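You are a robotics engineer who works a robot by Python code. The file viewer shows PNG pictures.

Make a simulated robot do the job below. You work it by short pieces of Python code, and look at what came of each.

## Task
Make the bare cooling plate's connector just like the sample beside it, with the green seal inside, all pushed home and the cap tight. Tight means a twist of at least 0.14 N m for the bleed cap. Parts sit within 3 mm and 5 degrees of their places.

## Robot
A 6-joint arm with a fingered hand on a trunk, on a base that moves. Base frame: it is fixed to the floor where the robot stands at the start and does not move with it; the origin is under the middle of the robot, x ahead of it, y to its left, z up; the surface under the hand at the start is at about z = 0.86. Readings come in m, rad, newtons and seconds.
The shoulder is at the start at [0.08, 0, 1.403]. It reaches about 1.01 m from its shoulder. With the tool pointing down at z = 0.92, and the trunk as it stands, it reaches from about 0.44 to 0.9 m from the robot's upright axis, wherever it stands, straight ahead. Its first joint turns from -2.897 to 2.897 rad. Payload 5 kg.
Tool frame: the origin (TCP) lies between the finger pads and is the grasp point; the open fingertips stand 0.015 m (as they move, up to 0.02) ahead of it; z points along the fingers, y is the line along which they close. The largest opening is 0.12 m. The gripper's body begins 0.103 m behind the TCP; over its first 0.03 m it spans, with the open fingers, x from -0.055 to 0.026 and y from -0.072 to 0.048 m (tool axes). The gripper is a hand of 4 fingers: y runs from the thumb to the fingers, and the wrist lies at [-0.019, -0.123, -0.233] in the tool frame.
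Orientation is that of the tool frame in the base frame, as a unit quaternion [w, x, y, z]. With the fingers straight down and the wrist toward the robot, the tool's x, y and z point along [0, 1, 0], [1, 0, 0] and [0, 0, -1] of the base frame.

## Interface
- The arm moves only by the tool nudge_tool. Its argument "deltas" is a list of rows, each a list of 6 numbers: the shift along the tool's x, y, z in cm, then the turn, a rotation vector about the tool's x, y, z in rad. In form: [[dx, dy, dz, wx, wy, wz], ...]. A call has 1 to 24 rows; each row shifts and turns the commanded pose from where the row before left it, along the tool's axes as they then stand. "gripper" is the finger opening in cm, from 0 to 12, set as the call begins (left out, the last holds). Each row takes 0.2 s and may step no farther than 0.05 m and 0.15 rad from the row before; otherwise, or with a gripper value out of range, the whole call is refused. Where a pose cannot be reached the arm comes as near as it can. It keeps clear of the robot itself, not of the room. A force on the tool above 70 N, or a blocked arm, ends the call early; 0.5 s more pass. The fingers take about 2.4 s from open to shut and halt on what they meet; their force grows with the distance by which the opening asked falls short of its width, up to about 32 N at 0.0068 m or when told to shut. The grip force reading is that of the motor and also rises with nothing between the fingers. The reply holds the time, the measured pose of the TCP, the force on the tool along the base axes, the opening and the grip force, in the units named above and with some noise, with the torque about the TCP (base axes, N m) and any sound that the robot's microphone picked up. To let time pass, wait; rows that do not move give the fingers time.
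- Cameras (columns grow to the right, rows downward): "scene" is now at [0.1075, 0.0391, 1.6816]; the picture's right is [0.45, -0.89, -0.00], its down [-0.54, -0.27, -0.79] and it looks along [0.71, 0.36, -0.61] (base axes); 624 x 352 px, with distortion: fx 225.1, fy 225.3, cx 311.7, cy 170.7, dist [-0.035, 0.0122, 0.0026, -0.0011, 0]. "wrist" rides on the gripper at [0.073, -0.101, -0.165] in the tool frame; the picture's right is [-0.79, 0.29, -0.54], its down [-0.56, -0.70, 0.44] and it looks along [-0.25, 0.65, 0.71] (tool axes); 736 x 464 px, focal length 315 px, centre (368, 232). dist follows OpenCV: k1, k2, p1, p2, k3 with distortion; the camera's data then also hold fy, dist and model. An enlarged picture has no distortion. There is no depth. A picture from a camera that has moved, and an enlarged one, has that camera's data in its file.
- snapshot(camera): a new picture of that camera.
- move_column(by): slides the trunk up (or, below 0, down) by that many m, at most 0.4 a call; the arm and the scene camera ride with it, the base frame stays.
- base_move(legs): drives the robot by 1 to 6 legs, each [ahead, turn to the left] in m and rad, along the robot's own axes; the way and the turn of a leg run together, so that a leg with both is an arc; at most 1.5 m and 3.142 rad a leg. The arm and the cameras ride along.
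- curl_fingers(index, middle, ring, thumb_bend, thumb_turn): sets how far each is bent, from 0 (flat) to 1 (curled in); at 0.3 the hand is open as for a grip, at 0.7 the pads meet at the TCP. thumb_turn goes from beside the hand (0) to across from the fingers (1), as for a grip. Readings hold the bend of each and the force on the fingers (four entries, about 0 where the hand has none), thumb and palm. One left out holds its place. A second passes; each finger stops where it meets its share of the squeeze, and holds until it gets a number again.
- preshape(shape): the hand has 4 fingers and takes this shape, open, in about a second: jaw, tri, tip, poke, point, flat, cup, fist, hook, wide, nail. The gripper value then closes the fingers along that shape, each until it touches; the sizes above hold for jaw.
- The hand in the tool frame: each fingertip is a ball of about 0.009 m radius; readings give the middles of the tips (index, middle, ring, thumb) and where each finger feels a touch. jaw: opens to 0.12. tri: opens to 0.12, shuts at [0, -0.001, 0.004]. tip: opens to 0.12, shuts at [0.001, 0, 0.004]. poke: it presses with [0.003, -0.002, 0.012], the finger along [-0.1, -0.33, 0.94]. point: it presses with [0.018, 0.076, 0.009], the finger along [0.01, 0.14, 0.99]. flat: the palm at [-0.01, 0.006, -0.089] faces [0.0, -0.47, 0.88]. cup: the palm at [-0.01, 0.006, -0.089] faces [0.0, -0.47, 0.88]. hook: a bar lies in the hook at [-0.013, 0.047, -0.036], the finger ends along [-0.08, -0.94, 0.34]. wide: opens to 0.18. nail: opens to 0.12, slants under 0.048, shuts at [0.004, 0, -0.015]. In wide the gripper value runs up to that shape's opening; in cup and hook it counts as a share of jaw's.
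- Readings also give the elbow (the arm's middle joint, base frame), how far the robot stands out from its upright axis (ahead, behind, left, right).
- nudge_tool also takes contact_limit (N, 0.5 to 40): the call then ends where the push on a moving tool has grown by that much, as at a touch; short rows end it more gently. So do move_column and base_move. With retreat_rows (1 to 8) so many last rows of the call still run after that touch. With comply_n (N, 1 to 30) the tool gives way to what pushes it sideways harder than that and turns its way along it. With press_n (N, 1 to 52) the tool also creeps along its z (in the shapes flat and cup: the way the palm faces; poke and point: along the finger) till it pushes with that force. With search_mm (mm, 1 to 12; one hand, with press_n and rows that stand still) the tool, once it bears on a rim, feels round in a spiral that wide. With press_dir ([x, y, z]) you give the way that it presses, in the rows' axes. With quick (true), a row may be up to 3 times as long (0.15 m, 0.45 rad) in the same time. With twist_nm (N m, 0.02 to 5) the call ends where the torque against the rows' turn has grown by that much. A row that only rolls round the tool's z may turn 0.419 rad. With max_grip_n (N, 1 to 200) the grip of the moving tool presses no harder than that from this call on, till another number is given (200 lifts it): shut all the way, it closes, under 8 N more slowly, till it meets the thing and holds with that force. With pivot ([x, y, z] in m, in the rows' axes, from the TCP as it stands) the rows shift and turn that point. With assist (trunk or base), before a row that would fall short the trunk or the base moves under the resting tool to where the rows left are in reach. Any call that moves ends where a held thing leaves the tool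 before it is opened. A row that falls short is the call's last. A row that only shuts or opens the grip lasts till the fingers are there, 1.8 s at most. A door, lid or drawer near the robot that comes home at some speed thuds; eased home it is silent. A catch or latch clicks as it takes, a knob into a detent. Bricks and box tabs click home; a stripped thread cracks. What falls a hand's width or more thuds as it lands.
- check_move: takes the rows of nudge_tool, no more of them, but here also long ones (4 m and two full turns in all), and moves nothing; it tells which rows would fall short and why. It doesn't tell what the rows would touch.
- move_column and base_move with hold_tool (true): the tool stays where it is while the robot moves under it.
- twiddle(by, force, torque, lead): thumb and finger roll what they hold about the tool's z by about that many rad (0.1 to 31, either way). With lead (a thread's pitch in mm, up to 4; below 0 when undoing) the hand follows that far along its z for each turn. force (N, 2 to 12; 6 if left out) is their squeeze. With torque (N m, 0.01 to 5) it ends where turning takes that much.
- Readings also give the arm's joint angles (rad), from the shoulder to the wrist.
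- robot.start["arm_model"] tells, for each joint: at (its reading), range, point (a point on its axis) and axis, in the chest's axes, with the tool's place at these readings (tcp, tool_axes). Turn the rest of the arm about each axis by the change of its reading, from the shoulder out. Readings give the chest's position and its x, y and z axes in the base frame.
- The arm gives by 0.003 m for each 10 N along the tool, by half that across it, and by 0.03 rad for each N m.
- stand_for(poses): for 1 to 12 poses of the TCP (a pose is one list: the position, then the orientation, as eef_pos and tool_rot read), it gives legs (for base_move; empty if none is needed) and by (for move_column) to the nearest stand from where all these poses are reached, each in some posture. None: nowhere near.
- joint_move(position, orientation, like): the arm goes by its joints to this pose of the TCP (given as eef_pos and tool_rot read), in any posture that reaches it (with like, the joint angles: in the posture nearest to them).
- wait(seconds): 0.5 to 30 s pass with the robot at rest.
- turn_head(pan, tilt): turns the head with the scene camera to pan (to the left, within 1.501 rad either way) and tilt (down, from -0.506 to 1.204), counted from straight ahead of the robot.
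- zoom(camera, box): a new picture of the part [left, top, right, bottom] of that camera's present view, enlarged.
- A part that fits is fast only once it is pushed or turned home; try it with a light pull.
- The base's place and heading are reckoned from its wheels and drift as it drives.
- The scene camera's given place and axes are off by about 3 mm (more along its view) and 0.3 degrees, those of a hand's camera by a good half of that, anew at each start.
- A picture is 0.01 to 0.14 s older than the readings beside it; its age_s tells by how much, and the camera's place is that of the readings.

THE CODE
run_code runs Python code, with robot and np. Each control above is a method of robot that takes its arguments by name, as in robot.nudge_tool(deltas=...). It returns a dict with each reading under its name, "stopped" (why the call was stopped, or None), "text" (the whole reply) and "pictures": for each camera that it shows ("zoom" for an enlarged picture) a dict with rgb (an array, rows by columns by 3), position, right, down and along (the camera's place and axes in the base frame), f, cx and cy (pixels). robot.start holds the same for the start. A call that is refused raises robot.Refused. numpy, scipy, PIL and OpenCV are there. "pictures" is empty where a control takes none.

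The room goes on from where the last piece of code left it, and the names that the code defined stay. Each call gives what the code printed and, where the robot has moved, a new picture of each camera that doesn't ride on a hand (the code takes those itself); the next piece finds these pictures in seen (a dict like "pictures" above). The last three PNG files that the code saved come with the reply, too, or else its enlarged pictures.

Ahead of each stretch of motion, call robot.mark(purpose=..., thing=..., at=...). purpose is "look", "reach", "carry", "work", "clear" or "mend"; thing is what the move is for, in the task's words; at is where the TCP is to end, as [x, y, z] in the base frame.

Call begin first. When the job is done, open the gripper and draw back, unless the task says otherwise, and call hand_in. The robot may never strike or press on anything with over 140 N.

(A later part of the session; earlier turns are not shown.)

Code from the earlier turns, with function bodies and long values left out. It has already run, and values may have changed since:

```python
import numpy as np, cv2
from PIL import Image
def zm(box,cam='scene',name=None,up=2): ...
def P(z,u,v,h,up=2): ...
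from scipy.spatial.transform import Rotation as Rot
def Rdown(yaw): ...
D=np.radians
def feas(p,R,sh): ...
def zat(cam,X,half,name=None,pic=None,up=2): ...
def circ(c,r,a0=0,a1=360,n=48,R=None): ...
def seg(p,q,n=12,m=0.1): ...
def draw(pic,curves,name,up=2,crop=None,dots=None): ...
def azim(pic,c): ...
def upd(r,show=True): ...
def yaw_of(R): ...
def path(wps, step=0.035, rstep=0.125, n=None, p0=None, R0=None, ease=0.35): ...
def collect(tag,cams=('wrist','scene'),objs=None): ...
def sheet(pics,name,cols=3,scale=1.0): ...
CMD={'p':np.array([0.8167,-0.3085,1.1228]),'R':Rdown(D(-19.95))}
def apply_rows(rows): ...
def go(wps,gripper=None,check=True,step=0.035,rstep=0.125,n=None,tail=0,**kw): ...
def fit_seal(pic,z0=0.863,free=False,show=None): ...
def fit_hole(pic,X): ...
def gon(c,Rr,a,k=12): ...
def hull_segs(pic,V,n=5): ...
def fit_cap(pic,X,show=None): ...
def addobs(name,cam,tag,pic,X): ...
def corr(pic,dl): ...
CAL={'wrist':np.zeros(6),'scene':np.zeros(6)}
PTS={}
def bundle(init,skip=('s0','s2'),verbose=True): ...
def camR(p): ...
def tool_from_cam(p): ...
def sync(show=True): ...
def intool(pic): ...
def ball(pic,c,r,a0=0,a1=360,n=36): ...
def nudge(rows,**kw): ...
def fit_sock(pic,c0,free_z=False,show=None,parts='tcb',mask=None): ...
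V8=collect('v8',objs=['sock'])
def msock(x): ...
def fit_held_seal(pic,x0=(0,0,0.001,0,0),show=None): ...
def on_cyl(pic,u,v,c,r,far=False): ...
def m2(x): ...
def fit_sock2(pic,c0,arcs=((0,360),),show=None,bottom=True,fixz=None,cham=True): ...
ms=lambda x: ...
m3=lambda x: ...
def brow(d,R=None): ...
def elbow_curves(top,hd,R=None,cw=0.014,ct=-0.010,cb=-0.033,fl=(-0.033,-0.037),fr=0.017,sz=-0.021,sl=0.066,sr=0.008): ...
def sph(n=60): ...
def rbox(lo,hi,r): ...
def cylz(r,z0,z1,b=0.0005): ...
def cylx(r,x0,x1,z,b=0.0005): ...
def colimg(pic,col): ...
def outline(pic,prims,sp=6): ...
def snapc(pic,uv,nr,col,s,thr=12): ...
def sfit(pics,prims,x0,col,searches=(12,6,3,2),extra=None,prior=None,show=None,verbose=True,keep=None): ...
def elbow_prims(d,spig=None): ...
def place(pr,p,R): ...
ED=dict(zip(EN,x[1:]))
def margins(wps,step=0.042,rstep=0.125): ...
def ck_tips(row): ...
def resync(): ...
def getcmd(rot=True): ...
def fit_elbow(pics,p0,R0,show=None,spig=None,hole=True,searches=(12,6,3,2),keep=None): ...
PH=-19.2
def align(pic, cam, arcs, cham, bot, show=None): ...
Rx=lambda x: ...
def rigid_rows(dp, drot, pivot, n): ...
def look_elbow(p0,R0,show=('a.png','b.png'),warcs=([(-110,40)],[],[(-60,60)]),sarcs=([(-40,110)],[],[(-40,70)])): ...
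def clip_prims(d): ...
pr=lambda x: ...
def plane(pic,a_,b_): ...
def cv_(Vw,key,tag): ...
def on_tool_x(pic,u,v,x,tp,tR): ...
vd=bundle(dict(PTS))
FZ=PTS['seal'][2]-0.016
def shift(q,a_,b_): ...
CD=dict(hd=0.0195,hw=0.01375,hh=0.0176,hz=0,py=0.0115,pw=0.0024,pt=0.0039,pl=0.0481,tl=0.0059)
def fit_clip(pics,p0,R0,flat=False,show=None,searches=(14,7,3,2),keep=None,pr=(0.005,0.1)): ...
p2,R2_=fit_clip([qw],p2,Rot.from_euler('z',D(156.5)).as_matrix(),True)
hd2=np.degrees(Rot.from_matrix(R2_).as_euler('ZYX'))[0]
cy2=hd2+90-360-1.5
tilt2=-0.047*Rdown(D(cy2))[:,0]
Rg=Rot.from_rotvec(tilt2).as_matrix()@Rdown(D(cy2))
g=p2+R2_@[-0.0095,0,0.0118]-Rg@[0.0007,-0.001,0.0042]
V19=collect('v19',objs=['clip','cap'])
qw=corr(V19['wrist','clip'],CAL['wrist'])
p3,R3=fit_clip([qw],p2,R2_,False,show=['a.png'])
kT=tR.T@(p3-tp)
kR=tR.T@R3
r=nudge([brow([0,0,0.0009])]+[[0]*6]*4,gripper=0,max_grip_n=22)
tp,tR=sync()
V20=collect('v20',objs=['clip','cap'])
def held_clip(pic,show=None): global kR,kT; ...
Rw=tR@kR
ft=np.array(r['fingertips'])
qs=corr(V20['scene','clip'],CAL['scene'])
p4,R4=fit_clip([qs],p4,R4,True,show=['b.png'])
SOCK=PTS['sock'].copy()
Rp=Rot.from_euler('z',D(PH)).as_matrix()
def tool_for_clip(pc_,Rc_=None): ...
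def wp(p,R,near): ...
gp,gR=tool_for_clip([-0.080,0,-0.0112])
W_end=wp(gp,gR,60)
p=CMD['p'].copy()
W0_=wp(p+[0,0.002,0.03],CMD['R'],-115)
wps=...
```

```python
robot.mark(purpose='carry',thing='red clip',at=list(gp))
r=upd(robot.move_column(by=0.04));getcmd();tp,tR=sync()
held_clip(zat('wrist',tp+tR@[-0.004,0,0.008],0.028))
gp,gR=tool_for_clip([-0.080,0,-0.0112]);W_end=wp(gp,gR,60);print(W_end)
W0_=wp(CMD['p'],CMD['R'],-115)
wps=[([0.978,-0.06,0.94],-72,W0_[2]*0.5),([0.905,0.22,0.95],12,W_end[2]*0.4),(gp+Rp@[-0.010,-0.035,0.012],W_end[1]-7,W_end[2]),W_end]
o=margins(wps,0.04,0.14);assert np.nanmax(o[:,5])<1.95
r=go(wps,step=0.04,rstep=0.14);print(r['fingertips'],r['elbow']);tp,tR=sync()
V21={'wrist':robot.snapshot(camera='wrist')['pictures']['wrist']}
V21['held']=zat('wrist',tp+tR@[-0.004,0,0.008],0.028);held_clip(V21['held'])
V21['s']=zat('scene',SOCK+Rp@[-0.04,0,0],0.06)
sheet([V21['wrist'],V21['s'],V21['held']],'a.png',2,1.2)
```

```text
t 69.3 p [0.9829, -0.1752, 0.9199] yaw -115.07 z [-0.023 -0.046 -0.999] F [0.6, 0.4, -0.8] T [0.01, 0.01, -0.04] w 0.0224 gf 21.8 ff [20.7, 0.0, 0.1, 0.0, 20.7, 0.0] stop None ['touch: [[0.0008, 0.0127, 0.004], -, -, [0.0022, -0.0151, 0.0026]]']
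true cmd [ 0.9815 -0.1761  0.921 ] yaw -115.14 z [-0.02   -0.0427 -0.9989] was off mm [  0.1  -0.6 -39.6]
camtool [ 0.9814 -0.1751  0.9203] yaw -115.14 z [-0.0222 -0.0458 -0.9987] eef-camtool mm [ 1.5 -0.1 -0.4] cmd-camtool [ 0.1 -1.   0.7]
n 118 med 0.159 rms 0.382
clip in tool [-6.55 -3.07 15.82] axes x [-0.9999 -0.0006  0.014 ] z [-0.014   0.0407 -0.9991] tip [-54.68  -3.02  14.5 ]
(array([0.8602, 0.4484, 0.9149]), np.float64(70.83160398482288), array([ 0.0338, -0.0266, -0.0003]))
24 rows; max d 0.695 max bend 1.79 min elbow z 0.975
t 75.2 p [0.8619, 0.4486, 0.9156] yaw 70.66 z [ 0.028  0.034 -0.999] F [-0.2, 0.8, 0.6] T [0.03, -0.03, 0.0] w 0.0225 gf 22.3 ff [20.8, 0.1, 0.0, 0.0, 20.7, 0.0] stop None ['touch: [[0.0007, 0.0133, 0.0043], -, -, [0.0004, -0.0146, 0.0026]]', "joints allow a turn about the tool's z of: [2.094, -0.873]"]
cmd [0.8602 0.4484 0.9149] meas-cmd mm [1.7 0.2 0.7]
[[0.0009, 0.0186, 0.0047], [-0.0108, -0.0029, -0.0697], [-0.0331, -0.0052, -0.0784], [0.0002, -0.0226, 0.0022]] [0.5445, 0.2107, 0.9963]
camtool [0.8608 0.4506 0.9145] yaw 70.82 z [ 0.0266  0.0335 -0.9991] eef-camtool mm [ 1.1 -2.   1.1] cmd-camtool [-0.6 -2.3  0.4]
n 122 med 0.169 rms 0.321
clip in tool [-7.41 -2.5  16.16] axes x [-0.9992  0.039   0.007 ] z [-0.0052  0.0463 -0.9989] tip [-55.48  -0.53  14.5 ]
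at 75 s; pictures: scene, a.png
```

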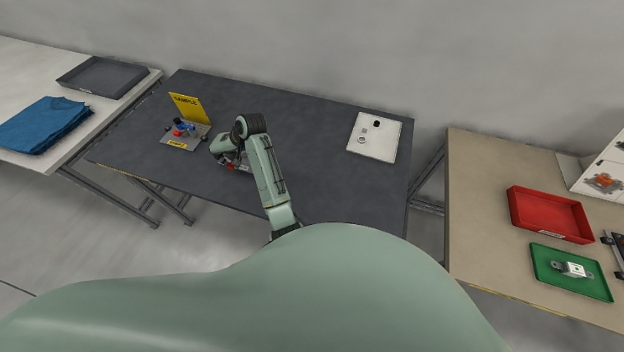

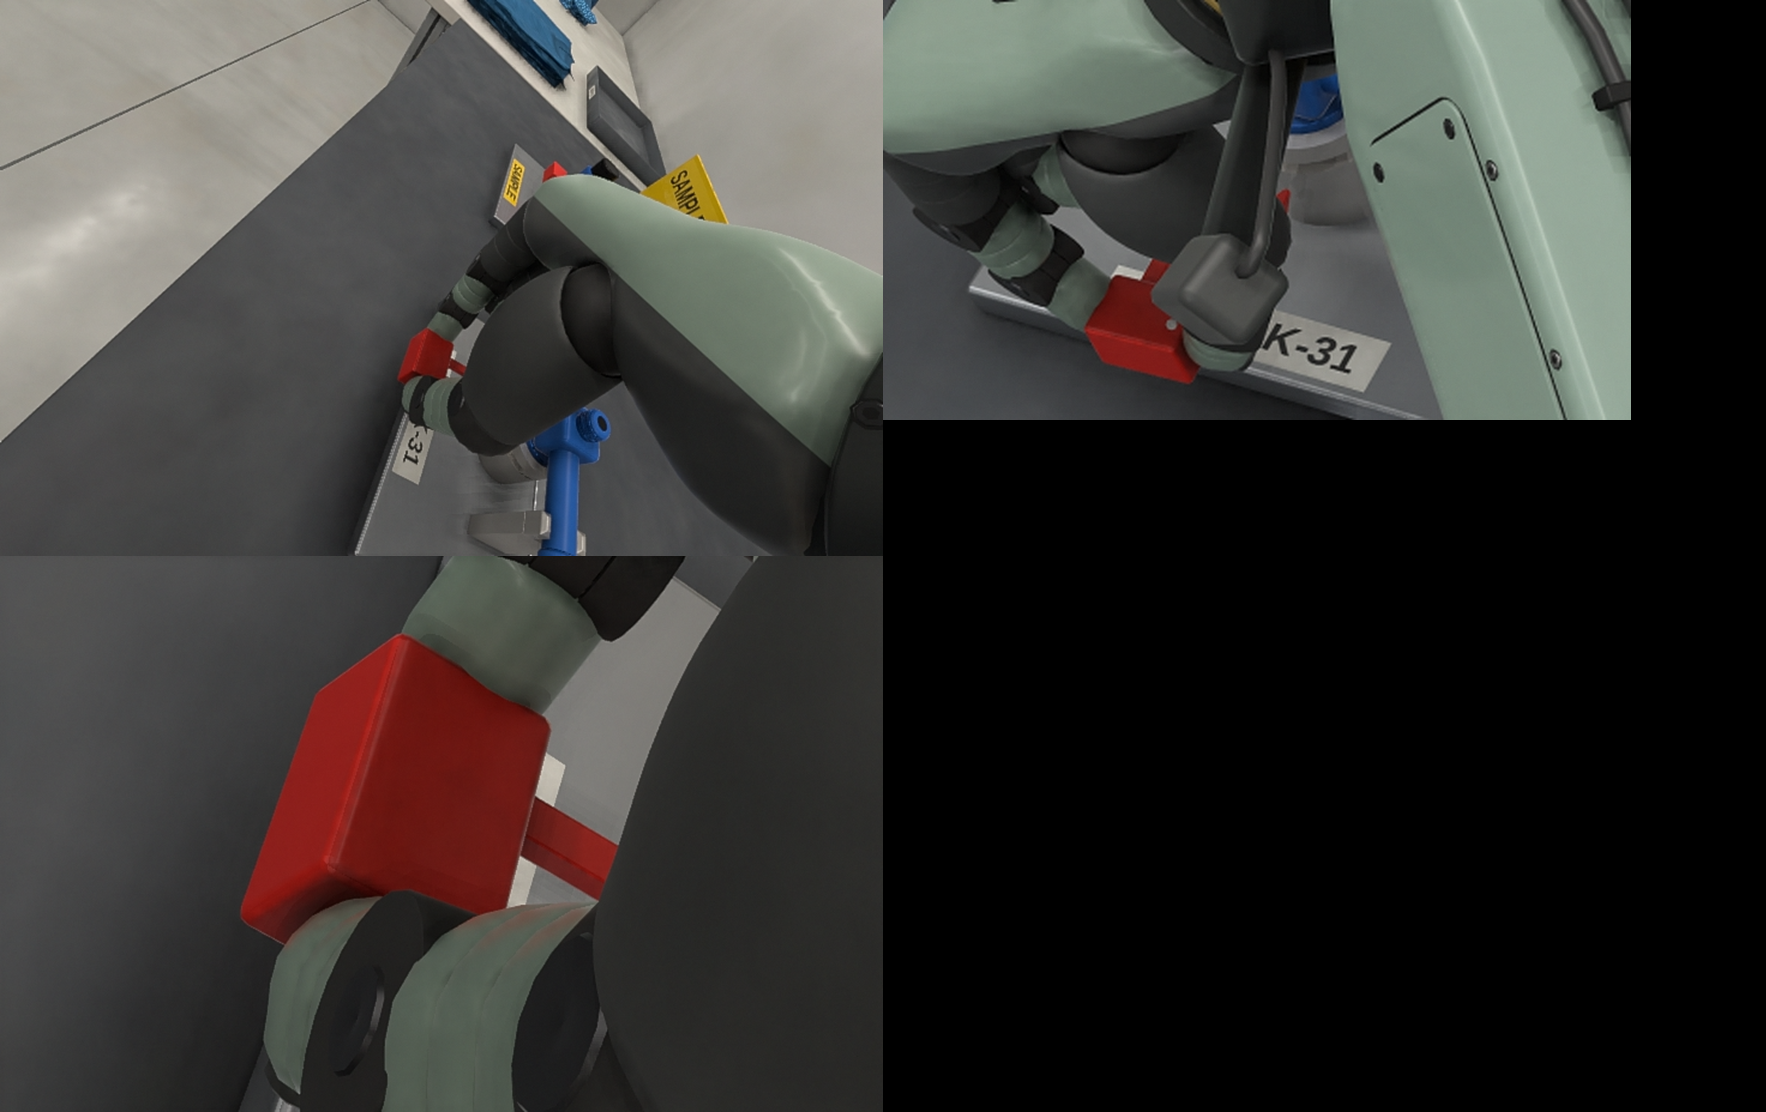

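```python
ETOP=SOCK+[0,0,0.041];ER=Rot.from_euler('z',D(-109.97)).as_matrix()
for i in range(2):
    r=upd(robot.wait(seconds=0.5));print(r['fingertips'][0],r['fingertips'][3]);tp,tR=sync(False)
    held_clip(zat('wrist',tp+tR@[-0.004,0,0.008],0.028))
V21['e']=zm([385,320,560,464],'wrist','c.png')
V21['lab']=zm([285,330,440,464],'wrist')
qe=corr(V21['e'],CAL['wrist'])
PRe=elbow_prims(ED,0.003)[:5]
def ref_fit(qe,show=None,hole=True):
    az=azim(qe,SOCK)
    ex=lambda x:([(qe,circ(ETOP+x[:3],0.004,n=30))] if hole else [])
    x=sfit([qe],lambda x:place(PRe,ETOP+x[:3],ER),[0,0,0],'b',(12,6,3,2),extra=ex,prior=lambda x:x/0.003,show=[show] if show else None)
    print('elbow seen at offset mm',(1000*Rp.T@x).round(2),'(n,l,z)');return x
xe=ref_fit(qe,'a.png')
def report(xe,tp,tR):
    o=Rp.T@(tp+tR@kT-SOCK-xe);Rr=Rp.T@tR@kR
    print('clip origin (n,l,z) mm',(1000*o).round(2),'yaw,pitch,roll',np.degrees(Rot.from_matrix(Rr).as_euler('ZYX')).round(2))
    for s in (1,-1): print(' tip',(1000*(o+Rr@[CD['pl'],s*CD['py'],CD['pt']/2])).round(2))
    return o,Rr
o,Rr=report(xe,tp,tR)
ql=corr(V21['lab'],CAL['wrist']);qp=corr(V8['plate'],CAL['wrist']+vd['wrist','v8'])
LAB=[P(qp,*uv,SOCK[2]-0.038) for uv in [(533,541),(472,627),(880,823),(914,736)]]
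print([(1000*Rp.T@(a_-SOCK)).round(1) for a_ in LAB])
draw(ql,[seg(LAB[i]+xe,LAB[(i+1)%4]+xe,40,0) for i in range(4)]+[circ(SOCK+xe-[0,0,0.038],0.022,n=90)],'b.png')
```

```text
t 75.7 p [0.862, 0.4485, 0.9155] yaw 70.66 z [ 0.028  0.034 -0.999] F [0.2, 0.4, 0.0] T [0.01, 0.03, -0.01] w 0.0225 gf 22.1 ff [20.8, 0.0, 0.0, 0.0, 20.7, 0.1] stop None ['mean force: [-0.59, -0.12, -0.19]', 'touch: [[0.0012, 0.0129, 0.0039], -, -, [0.0, -0.015, 0.003]]']
[0.0009, 0.0186, 0.0047] [0.0002, -0.0226, 0.0022]
n 122 med 0.15 rms 0.323
clip in tool [-7.4  -2.55 16.11] axes x [-0.9992  0.0385  0.0061] z [-0.0043  0.0471 -0.9989] tip [-55.47  -0.6   14.41]
t 76.2 p [0.862, 0.4485, 0.9155] yaw 70.66 z [ 0.028  0.034 -0.999] F [-0.3, -0.8, 0.5] T [0.0, -0.03, -0.01] w 0.0225 gf 21.3 ff [20.6, 0.1, 0.0, 0.0, 20.6, 0.0] stop None ['mean force: [0.4, 0.21, -0.02]', 'touch: [[0.0011, 0.0129, 0.0035], -, -, [0.0004, -0.0153, 0.0034]]']
[0.0009, 0.0186, 0.0047] [0.0002, -0.0226, 0.0022]
n 122 med 0.174 rms 0.322
clip in tool [-7.41 -2.5  16.16] axes x [-0.9992  0.0389  0.0066] z [-0.0048  0.0467 -0.9989] tip [-55.49  -0.54  14.48]
n 149 med 0.371 rms 0.552
elbow seen at offset mm [-0.78  0.49 -0.83] (n,l,z)
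clip origin (n,l,z) mm [-78.47   2.38 -11.23] yaw,pitch,roll [ 2.21 -0.53 -0.39]
 tip [-30.87  15.74  -8.92]
 tip [-29.98  -7.24  -8.76]
[array([-52.8,  45.2, -38. ]), array([-70.6,  45.2, -38. ]), array([-70.6, -44.9, -38. ]), array([-53. , -44.5, -38. ])]
at 76 s; pictures: scene, c.png, a.png, b.png
```

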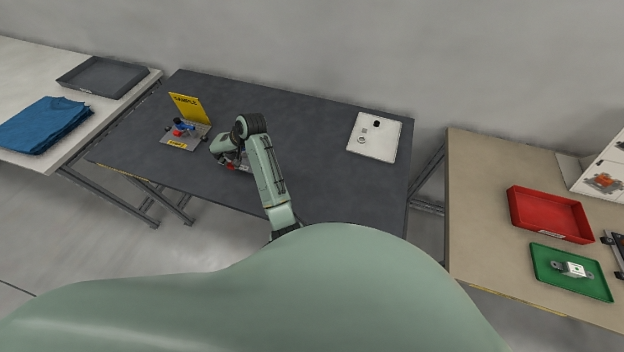

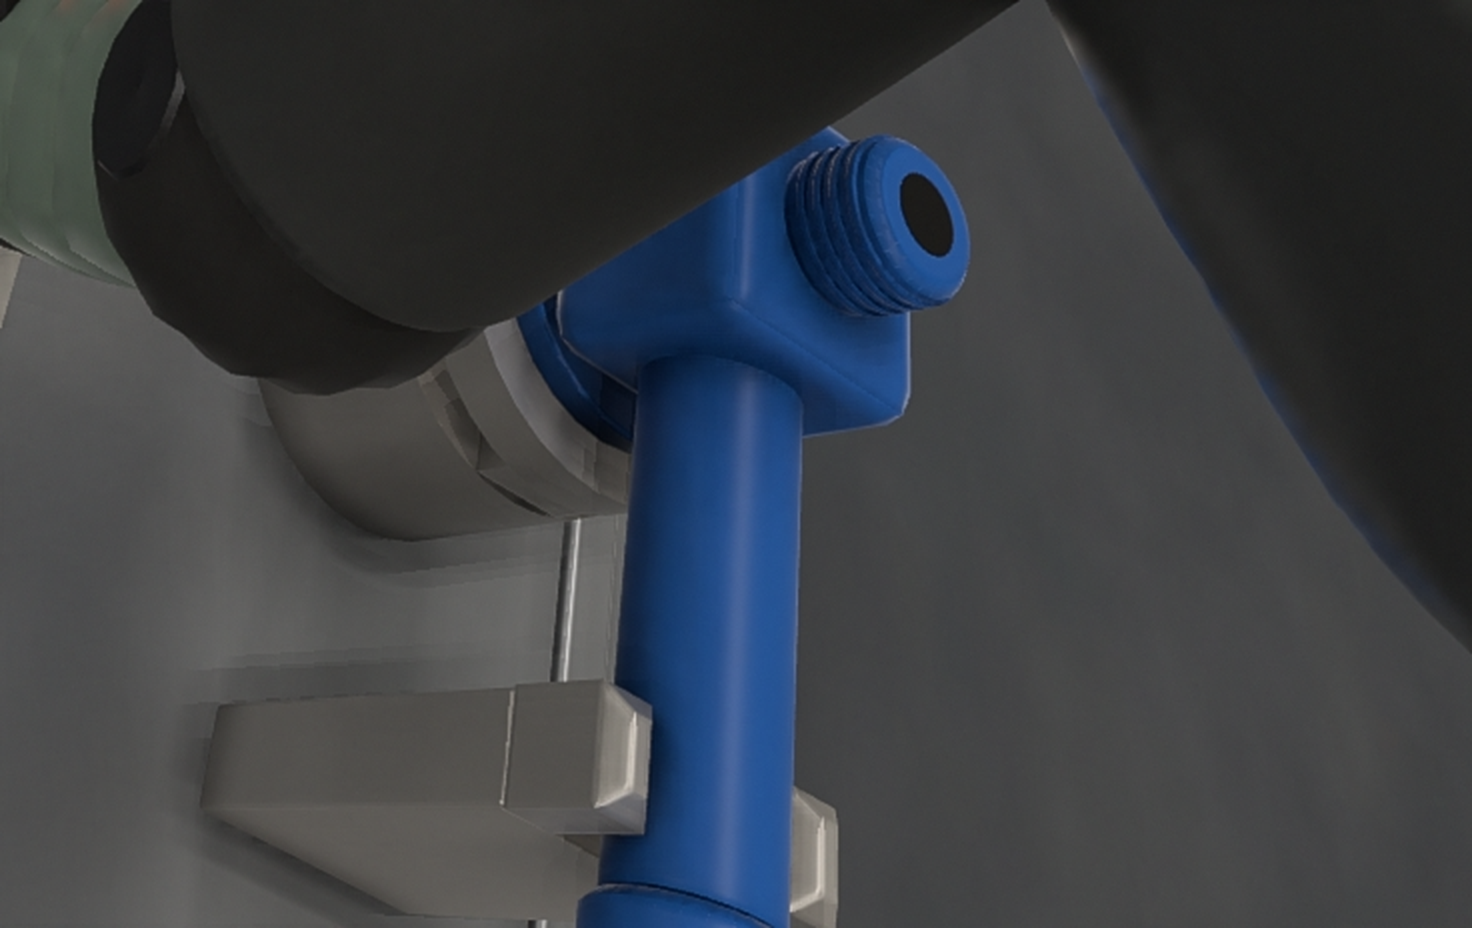

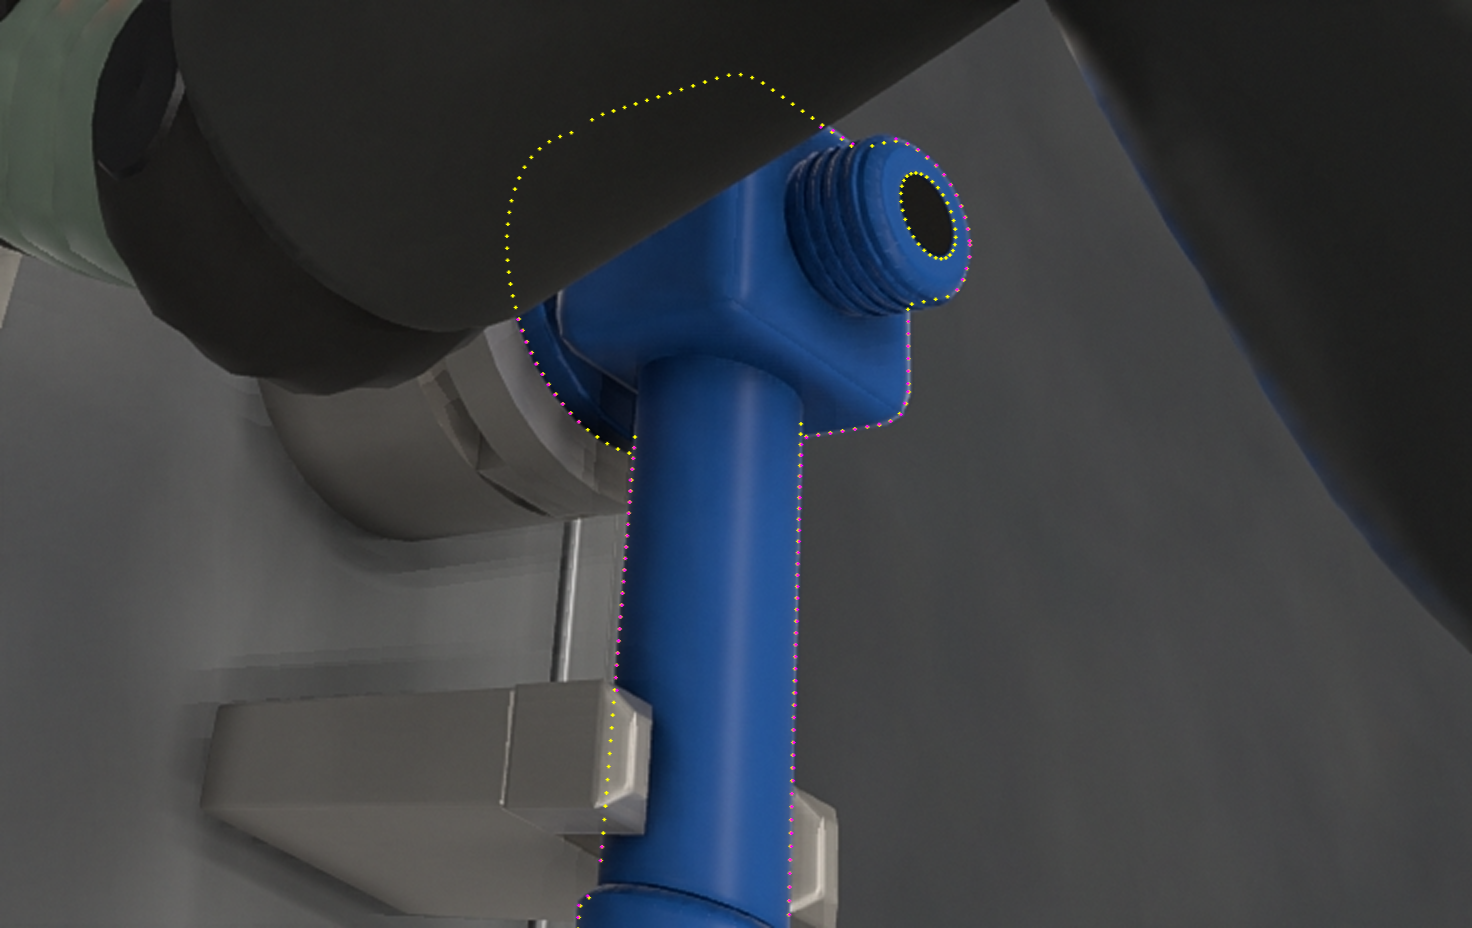

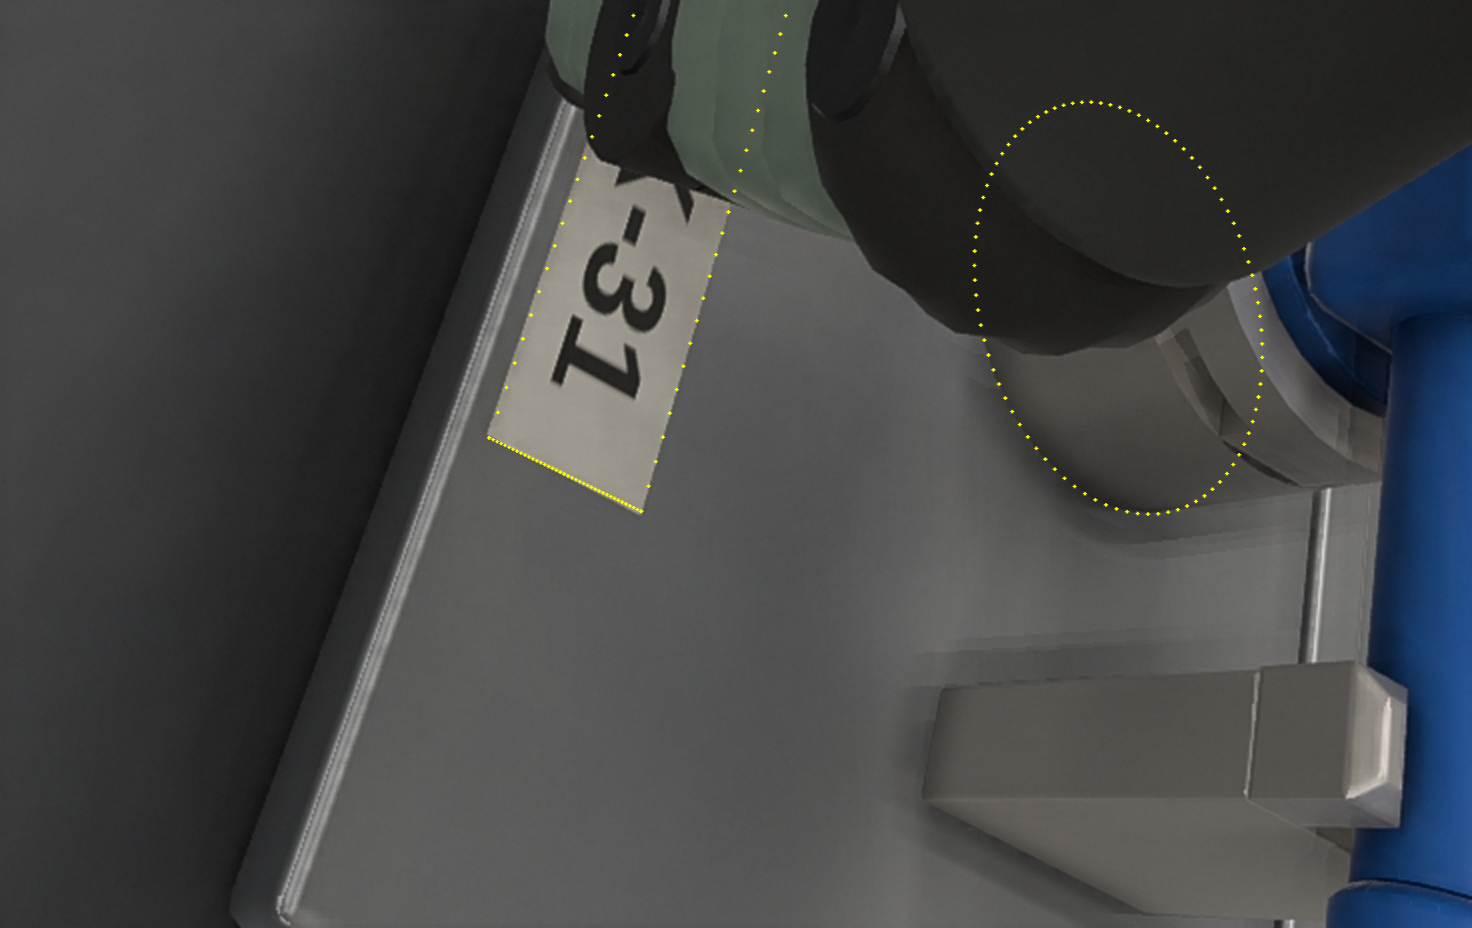

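```python
for nm,uv in dict(top1=(441,365),top2=(480,433),low1=(432,372),low2=(420,378),low3=(477,470)).items():
    X=Rp.T@(on_cyl(qe,*uv,SOCK+xe,0.022)-SOCK-xe);print(nm,(1000*X).round(1))
piv=tp+tR@kT
dp=Rp@np.array([0.008,-o[1],-0.0112-o[2]]);drot=Rp@Rot.from_matrix(Rr.T).as_rotvec()*[0.6,0.6,1]
rows,Rn=rigid_rows(dp,drot,piv+(CMD['p']-tp),3)
robot.mark(purpose='carry',thing='red clip',at=list(CMD['p']+dp))
r=nudge(rows,contact_limit=3);print(r['fingertips'][0],r['fingertips'][3]);tp,tR=sync()
def look_clip(show=True):
    global tp,tR,o,Rr,xe,V22
    V22={'wrist':robot.snapshot(camera='wrist')['pictures']['wrist']};tp,tR=tool_from_cam(V22['wrist'])
    V22['held']=zat('wrist',tp+tR@[-0.004,0,0.008],0.028,pic=V22['wrist']);held_clip(V22['held'],'h.png')
    V22['e']=zat('wrist',SOCK+Rp@[0,-0.022,0.015],0.05,pic=V22['wrist'])
    qe=corr(V22['e'],CAL['wrist']);xe=ref_fit(qe,'e.png')
    o,Rr=report(xe,tp,tR)
    V22['s']=zat('scene',SOCK+Rp@[-0.04,0,0],0.05)
    qs=corr(V22['s'],CAL['scene']);PRc=place(clip_prims(CD),SOCK+Rp@o,Rp@Rr);A=np.concatenate(PRc);i,j,t,nr=outline(qs,PRc)
    draw(qs,[A[i]*(1-t)+A[j]*t]+[seg(LAB[i],LAB[(i+1)%4],20,0) for i in range(4)]+[circ(SOCK-[0,0,0.038],0.022,n=40)],'s.png')
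    sheet([np.array(Image.open(n)) for n in ('h.png','e.png','s.png')]+[cv2.resize(V22['wrist']['rgb'],None,fx=2,fy=2)],'a.png',2,0.62)
    import os
    for n in ('h.png','e.png','s.png'): os.remove(n)
look_clip()
```

```text
top1 [-16.4 -14.7  -7.9]
top2 [-10.4 -19.4  -7.3]
low1 [-16.1 -15.   -9.6]
low2 [-15.8 -15.3 -11.7]
low3 [ -6.4 -21.1 -11.7]
t 77.7 p [0.8672, 0.4447, 0.9157] yaw 68.68 z [ 0.028  0.042 -0.999] F [-0.2, -0.2, -0.4] T [-0.01, 0.01, 0.0] w 0.0225 gf 21.9 ff [20.8, 0.0, 0.0, 0.0, 20.7, 0.1] stop None ['touch: [[0.0012, 0.0128, 0.0045], -, -, [-0.0004, -0.0153, 0.0037]]', "joints allow a turn about the tool's z of: [2.094, -1.047]"]
[0.0009, 0.0186, 0.0047] [0.0002, -0.0226, 0.0022]
camtool [0.8687 0.445  0.9167] yaw 68.61 z [ 0.0298  0.0423 -0.9987] eef-camtool mm [-1.5 -0.3 -1. ] cmd-camtool [-1.5 -1.3 -1.7]
n 122 med 0.137 rms 0.334
clip in tool [-7.41 -2.48 16.23] axes x [-0.9992  0.0398  0.0103] z [-0.0085  0.0436 -0.999 ] tip [-55.49  -0.48  14.73]
n 126 med 0.239 rms 0.433
elbow seen at offset mm [ 1.07 -0.41  0.94] (n,l,z)
clip origin (n,l,z) mm [-71.12   0.47 -10.74] yaw,pitch,roll [ 0.08 -0.24  0.37]
 tip [-23.04  12.02  -8.52]
 tip [-23.01 -10.97  -8.67]
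at 78 s; pictures: scene, a.png
```

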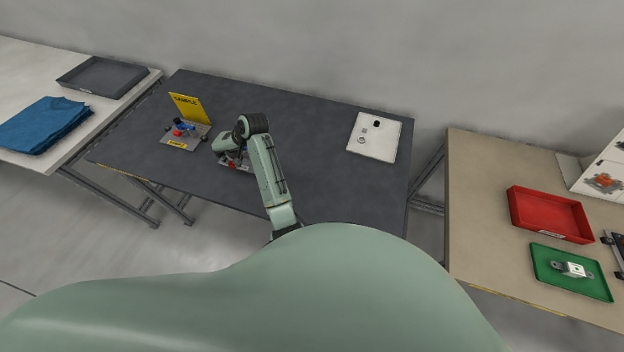

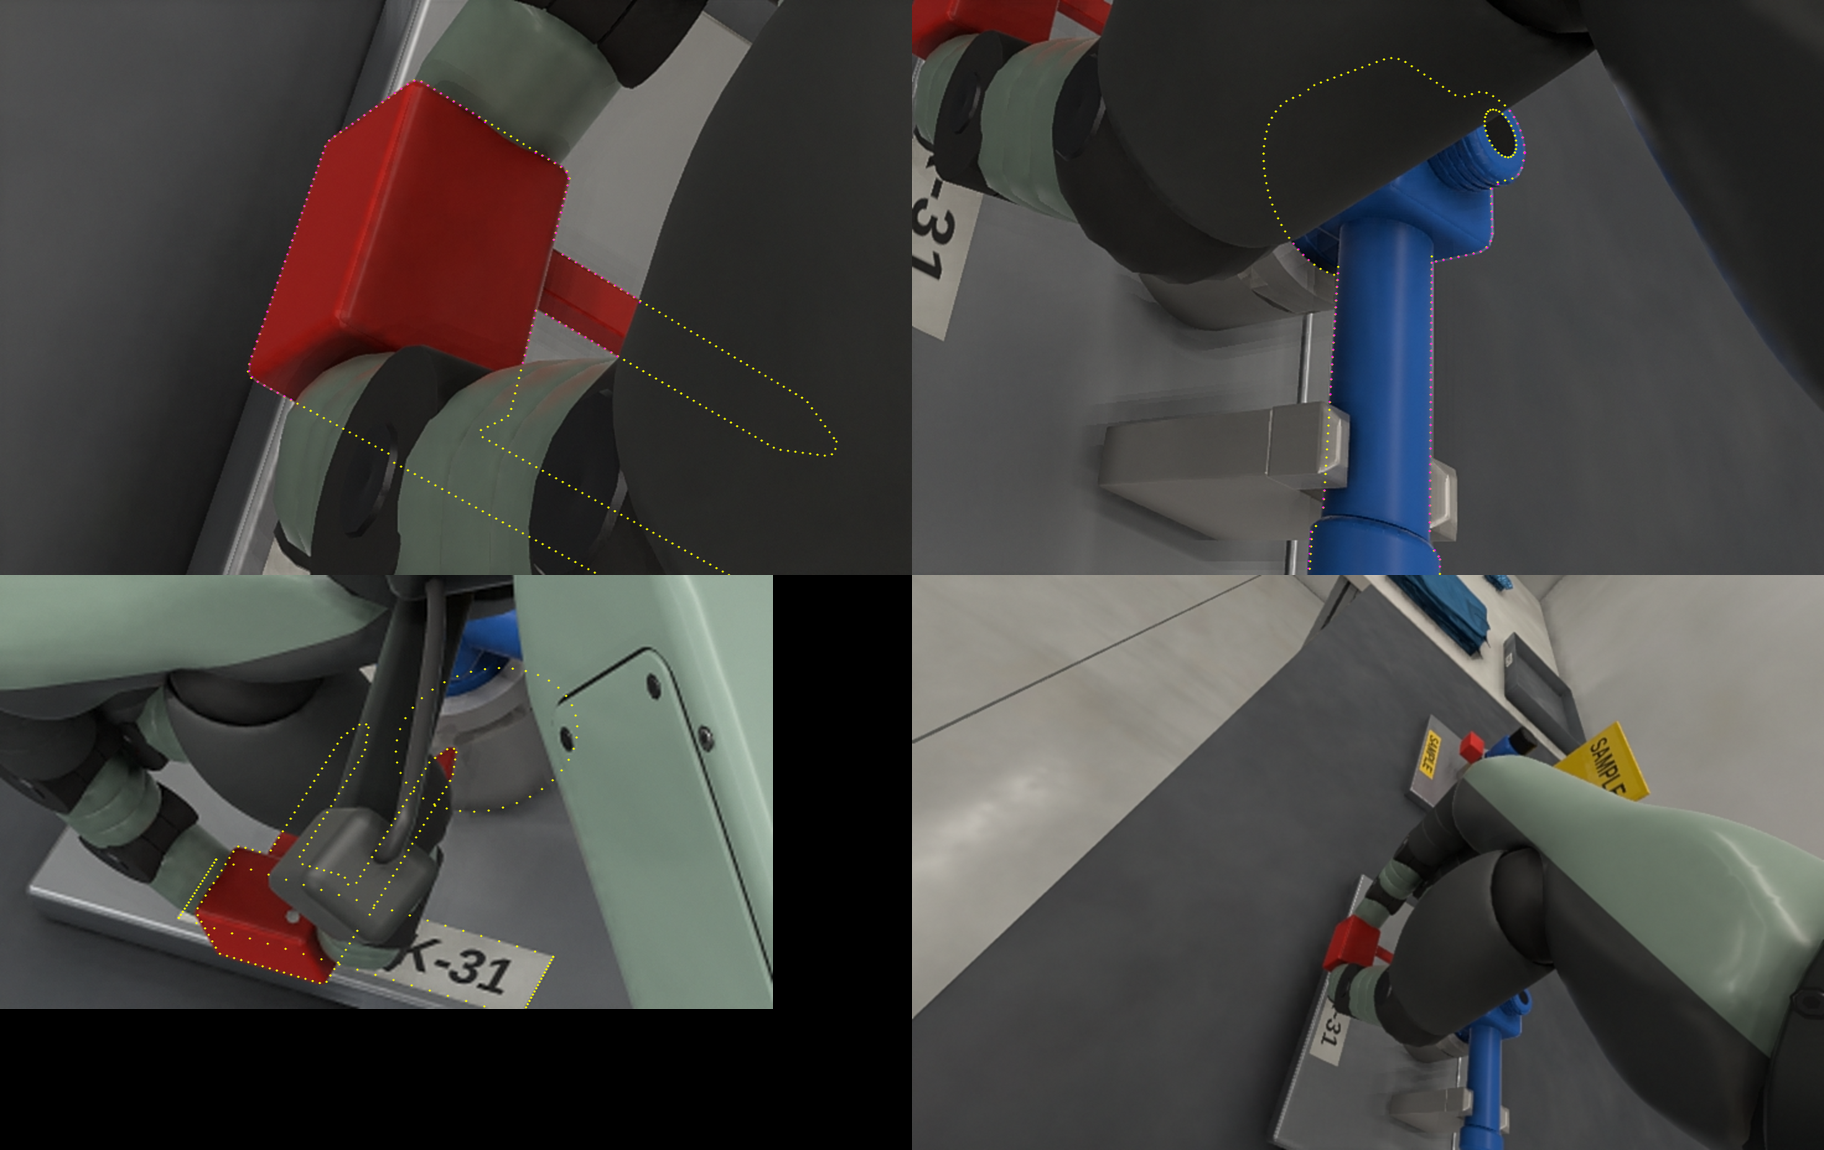

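```python
robot.mark(purpose='work',thing='red clip',at=list(CMD['p']+Rp@[0.04,0,0]))
rows=[brow(Rp@[0.002,-0.0004,-0.0007])]+[brow(Rp@[0.0025,0,0])]*6+[brow(Rp@[0.004,0,0])]*5
r=nudge(rows,contact_limit=5);print(r['fingertips'][0],r['fingertips'][3],Rp.T@np.array(r['ft_force']));tp,tR=sync()
def look_clip2():
    global tp,tR,o,Rr,xe,V22
    V22={'wrist':robot.snapshot(camera='wrist')['pictures']['wrist']};tp,tR=tool_from_cam(V22['wrist'])
    V22['held']=zat('wrist',tp+tR@[-0.004,0,0.008],0.028,pic=V22['wrist']);held_clip(V22['held'],'h.png')
    V22['e']=zat('wrist',SOCK+Rp@[-0.035,-0.035,-0.012],0.062,pic=V22['wrist'])
    qe=corr(V22['e'],CAL['wrist']);zl=np.array([0,0,0])
    ex=lambda x:[(qe,seg(LAB[2]+x,LAB[3]+x,14)),(qe,seg(LAB[2]+x,LAB[2]*0.8+LAB[1]*0.2+x,14)),(qe,seg(LAB[3]+x,LAB[3]*0.8+LAB[0]*0.2+x,14))]
    xe=sfit([qe],lambda x:place(PRe,ETOP+x[:3],ER),[0,0,0],'b',(10,6,3,2),extra=ex,prior=lambda x:x/0.002,show=['e.png']);print('ref offset',(1000*Rp.T@xe).round(2))
    o,Rr=report(xe,tp,tR)
    V22['s']=zat('scene',SOCK+Rp@[-0.03,0,0],0.05)
    qs=corr(V22['s'],CAL['scene']);PRc=place(clip_prims(CD),SOCK+Rp@o,Rp@Rr);A=np.concatenate(PRc);i,j,t,nr=outline(qs,PRc)
    draw(qs,[A[i]*(1-t)+A[j]*t]+[seg(LAB[i],LAB[(i+1)%4],20,0) for i in range(4)]+[circ(SOCK-[0,0,0.038],0.022,n=40)],'s.png')
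    sheet([np.array(Image.open(n)) for n in ('h.png','e.png','s.png')]+[cv2.resize(V22['wrist']['rgb'],None,fx=2,fy=2)],'a.png',2,0.62)
    import os
    for n in ('h.png','e.png','s.png'): os.remove(n)
look_clip2()
```

```text
t 80.5 p [0.9013, 0.4303, 0.9141] yaw 68.68 z [ 0.028  0.042 -0.999] F [0.3, 0.1, -0.5] T [0.0, 0.06, 0.01] w 0.0225 gf 21.8 ff [20.8, 0.0, 0.1, 0.0, 20.8, 0.0] stop None ['touch: [[0.0007, 0.0136, 0.0043], -, -, [-0.0003, -0.0158, 0.0029]]', "joints allow a turn about the tool's z of: [2.269, -1.222]"]
[0.0009, 0.0186, 0.0047] [0.0002, -0.0226, 0.0022] [ 0.2504  0.1931 -0.5   ]
camtool [0.9015 0.4319 0.9145] yaw 68.78 z [ 0.0262  0.0429 -0.9987] eef-camtool mm [-0.2 -1.6 -0.4] cmd-camtool [ 0.5 -0.8 -0.2]
n 114 med 0.15 rms 0.335
clip in tool [-7.55 -2.43 16.27] axes x [-0.9991  0.0426  0.0061] z [-0.0041  0.0473 -0.9989] tip [-55.62  -0.28  14.56]
n 86 med 0.345 rms 0.493
ref offset [-0.18 -0.86 -0.21]
clip origin (n,l,z) mm [-34.5   -0.57 -11.91] yaw,pitch,roll [ 0.41 -0.28  0.11]
 tip [13.5  11.27 -9.7 ]
 tip [ 13.67 -11.73  -9.74]
at 81 s; pictures: scene, a.png
```

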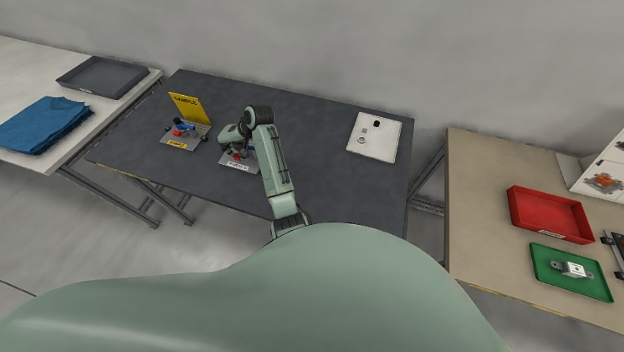

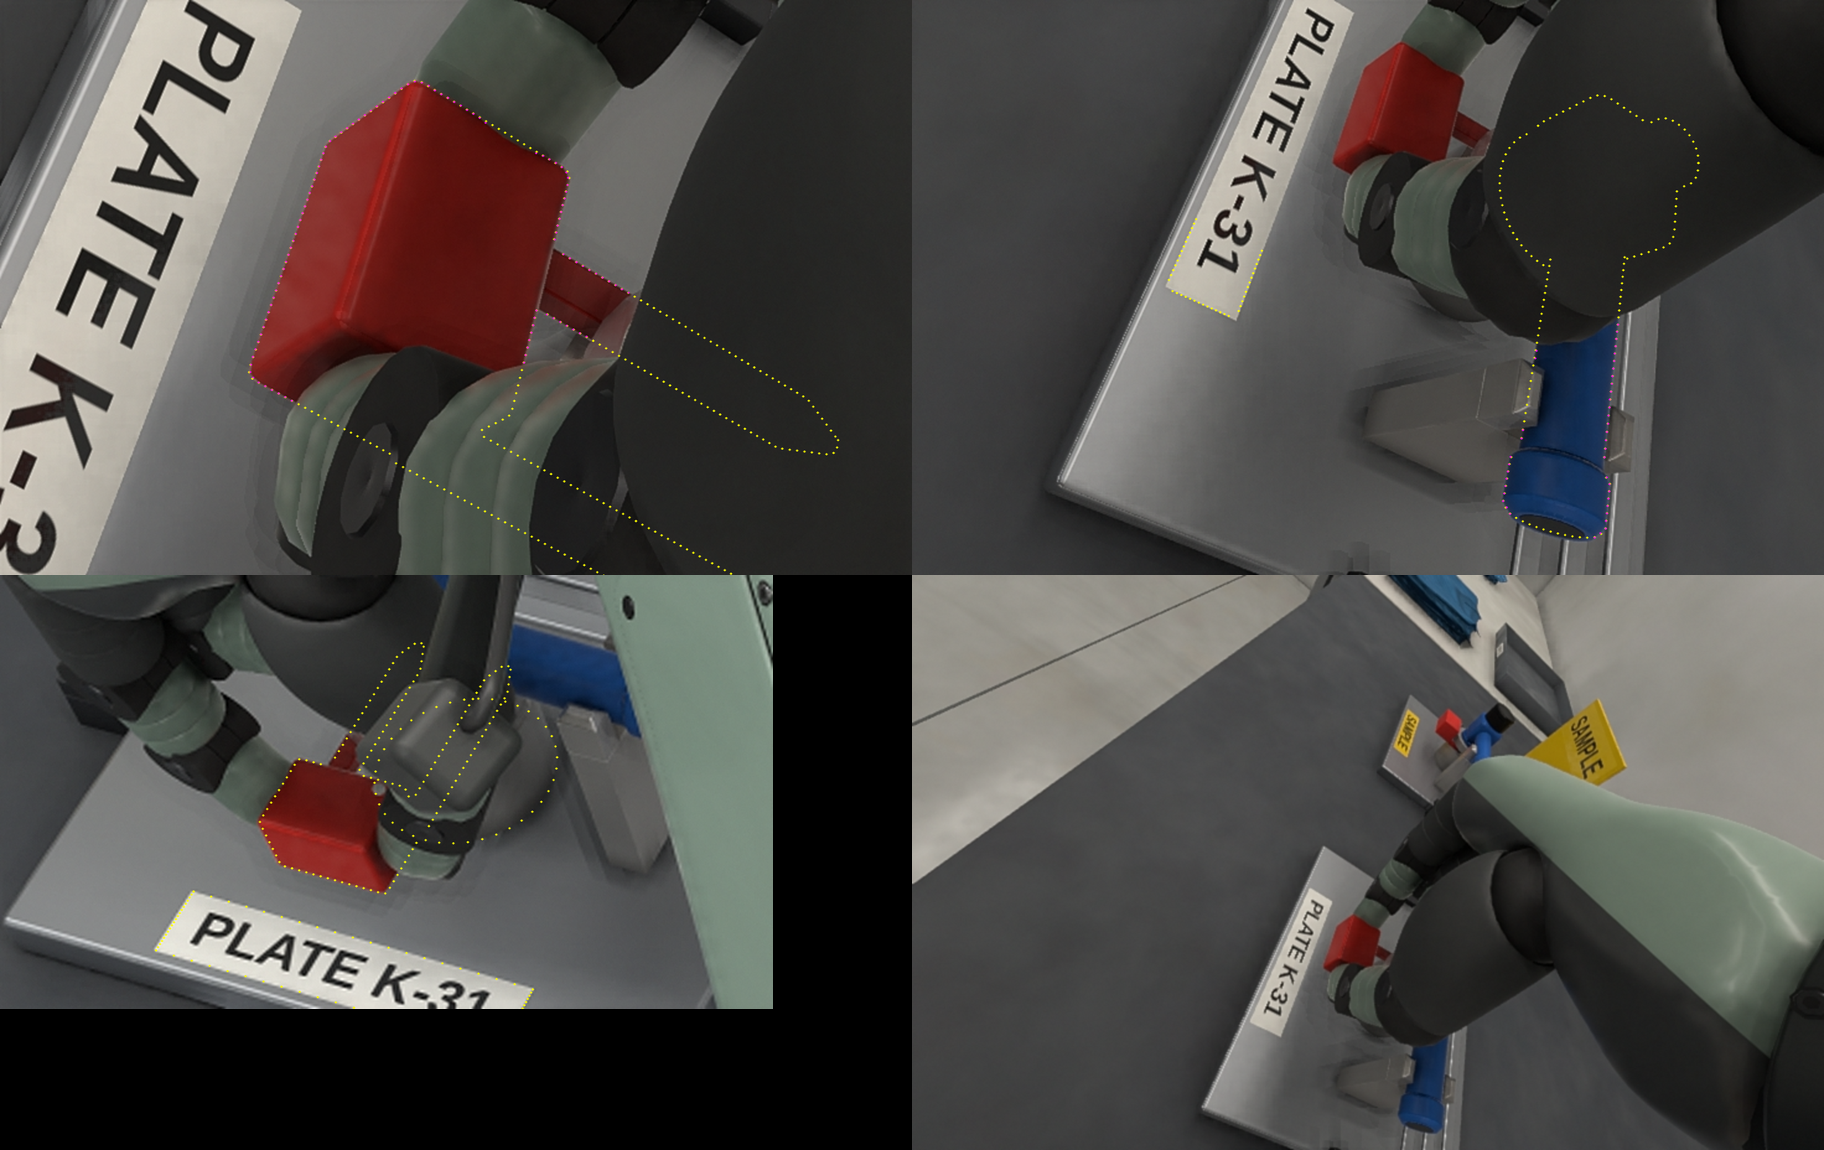

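```python
robot.mark(purpose='work',thing='red clip',at=list(CMD['p']+Rp@[0.012,0,0]))
rows=[brow(Rp@[0.003,0.0002,0.0001])]*2+[brow(Rp@[0.0015,0,0])]*7
r=nudge(rows,contact_limit=10);print(r['fingertips'][0],r['fingertips'][3],Rp.T@np.array(r['ft_force']));tp,tR=sync()
look_clip2()
```

```text
t 82.6 p [0.9153, 0.4273, 0.9145] yaw 68.81 z [ 0.024  0.042 -0.999] F [-6.3, 2.6, -0.2] T [-0.01, 0.03, 0.02] w 0.0225 gf 21.7 ff [20.5, 0.0, 0.0, 0.0, 20.6, 0.1] stop None ['touch: [[0.001, 0.0133, 0.0045], -, -, [0.0015, -0.0148, 0.0029]]', "joints allow a turn about the tool's z of: [2.269, -1.571]"]
[0.001, 0.0181, 0.0058] [0.0011, -0.0221, 0.0033] [-6.8046  0.3835 -0.2   ]
camtool [0.9155 0.429  0.9158] yaw 68.81 z [ 0.0232  0.0428 -0.9988] eef-camtool mm [-0.2 -1.7 -1.3] cmd-camtool [ 2.2 -3.  -1.2]
n 98 med 0.189 rms 0.429
clip in tool [-6.32 -2.58 16.78] axes x [-0.9993  0.0173  0.0343] z [-0.0336  0.0427 -0.9985] tip [-54.45  -1.66  16.43]
n 90 med 0.54 rms 0.582
ref offset [ 0.28  0.27 -0.07]
clip origin (n,l,z) mm [-22.11   0.11 -11.31] yaw,pitch,roll [-0.92  1.56  0.35]
 tip [ 26.21  10.82 -10.6 ]
 tip [ 25.84 -12.17 -10.74]
at 83 s; pictures: scene, a.png
```

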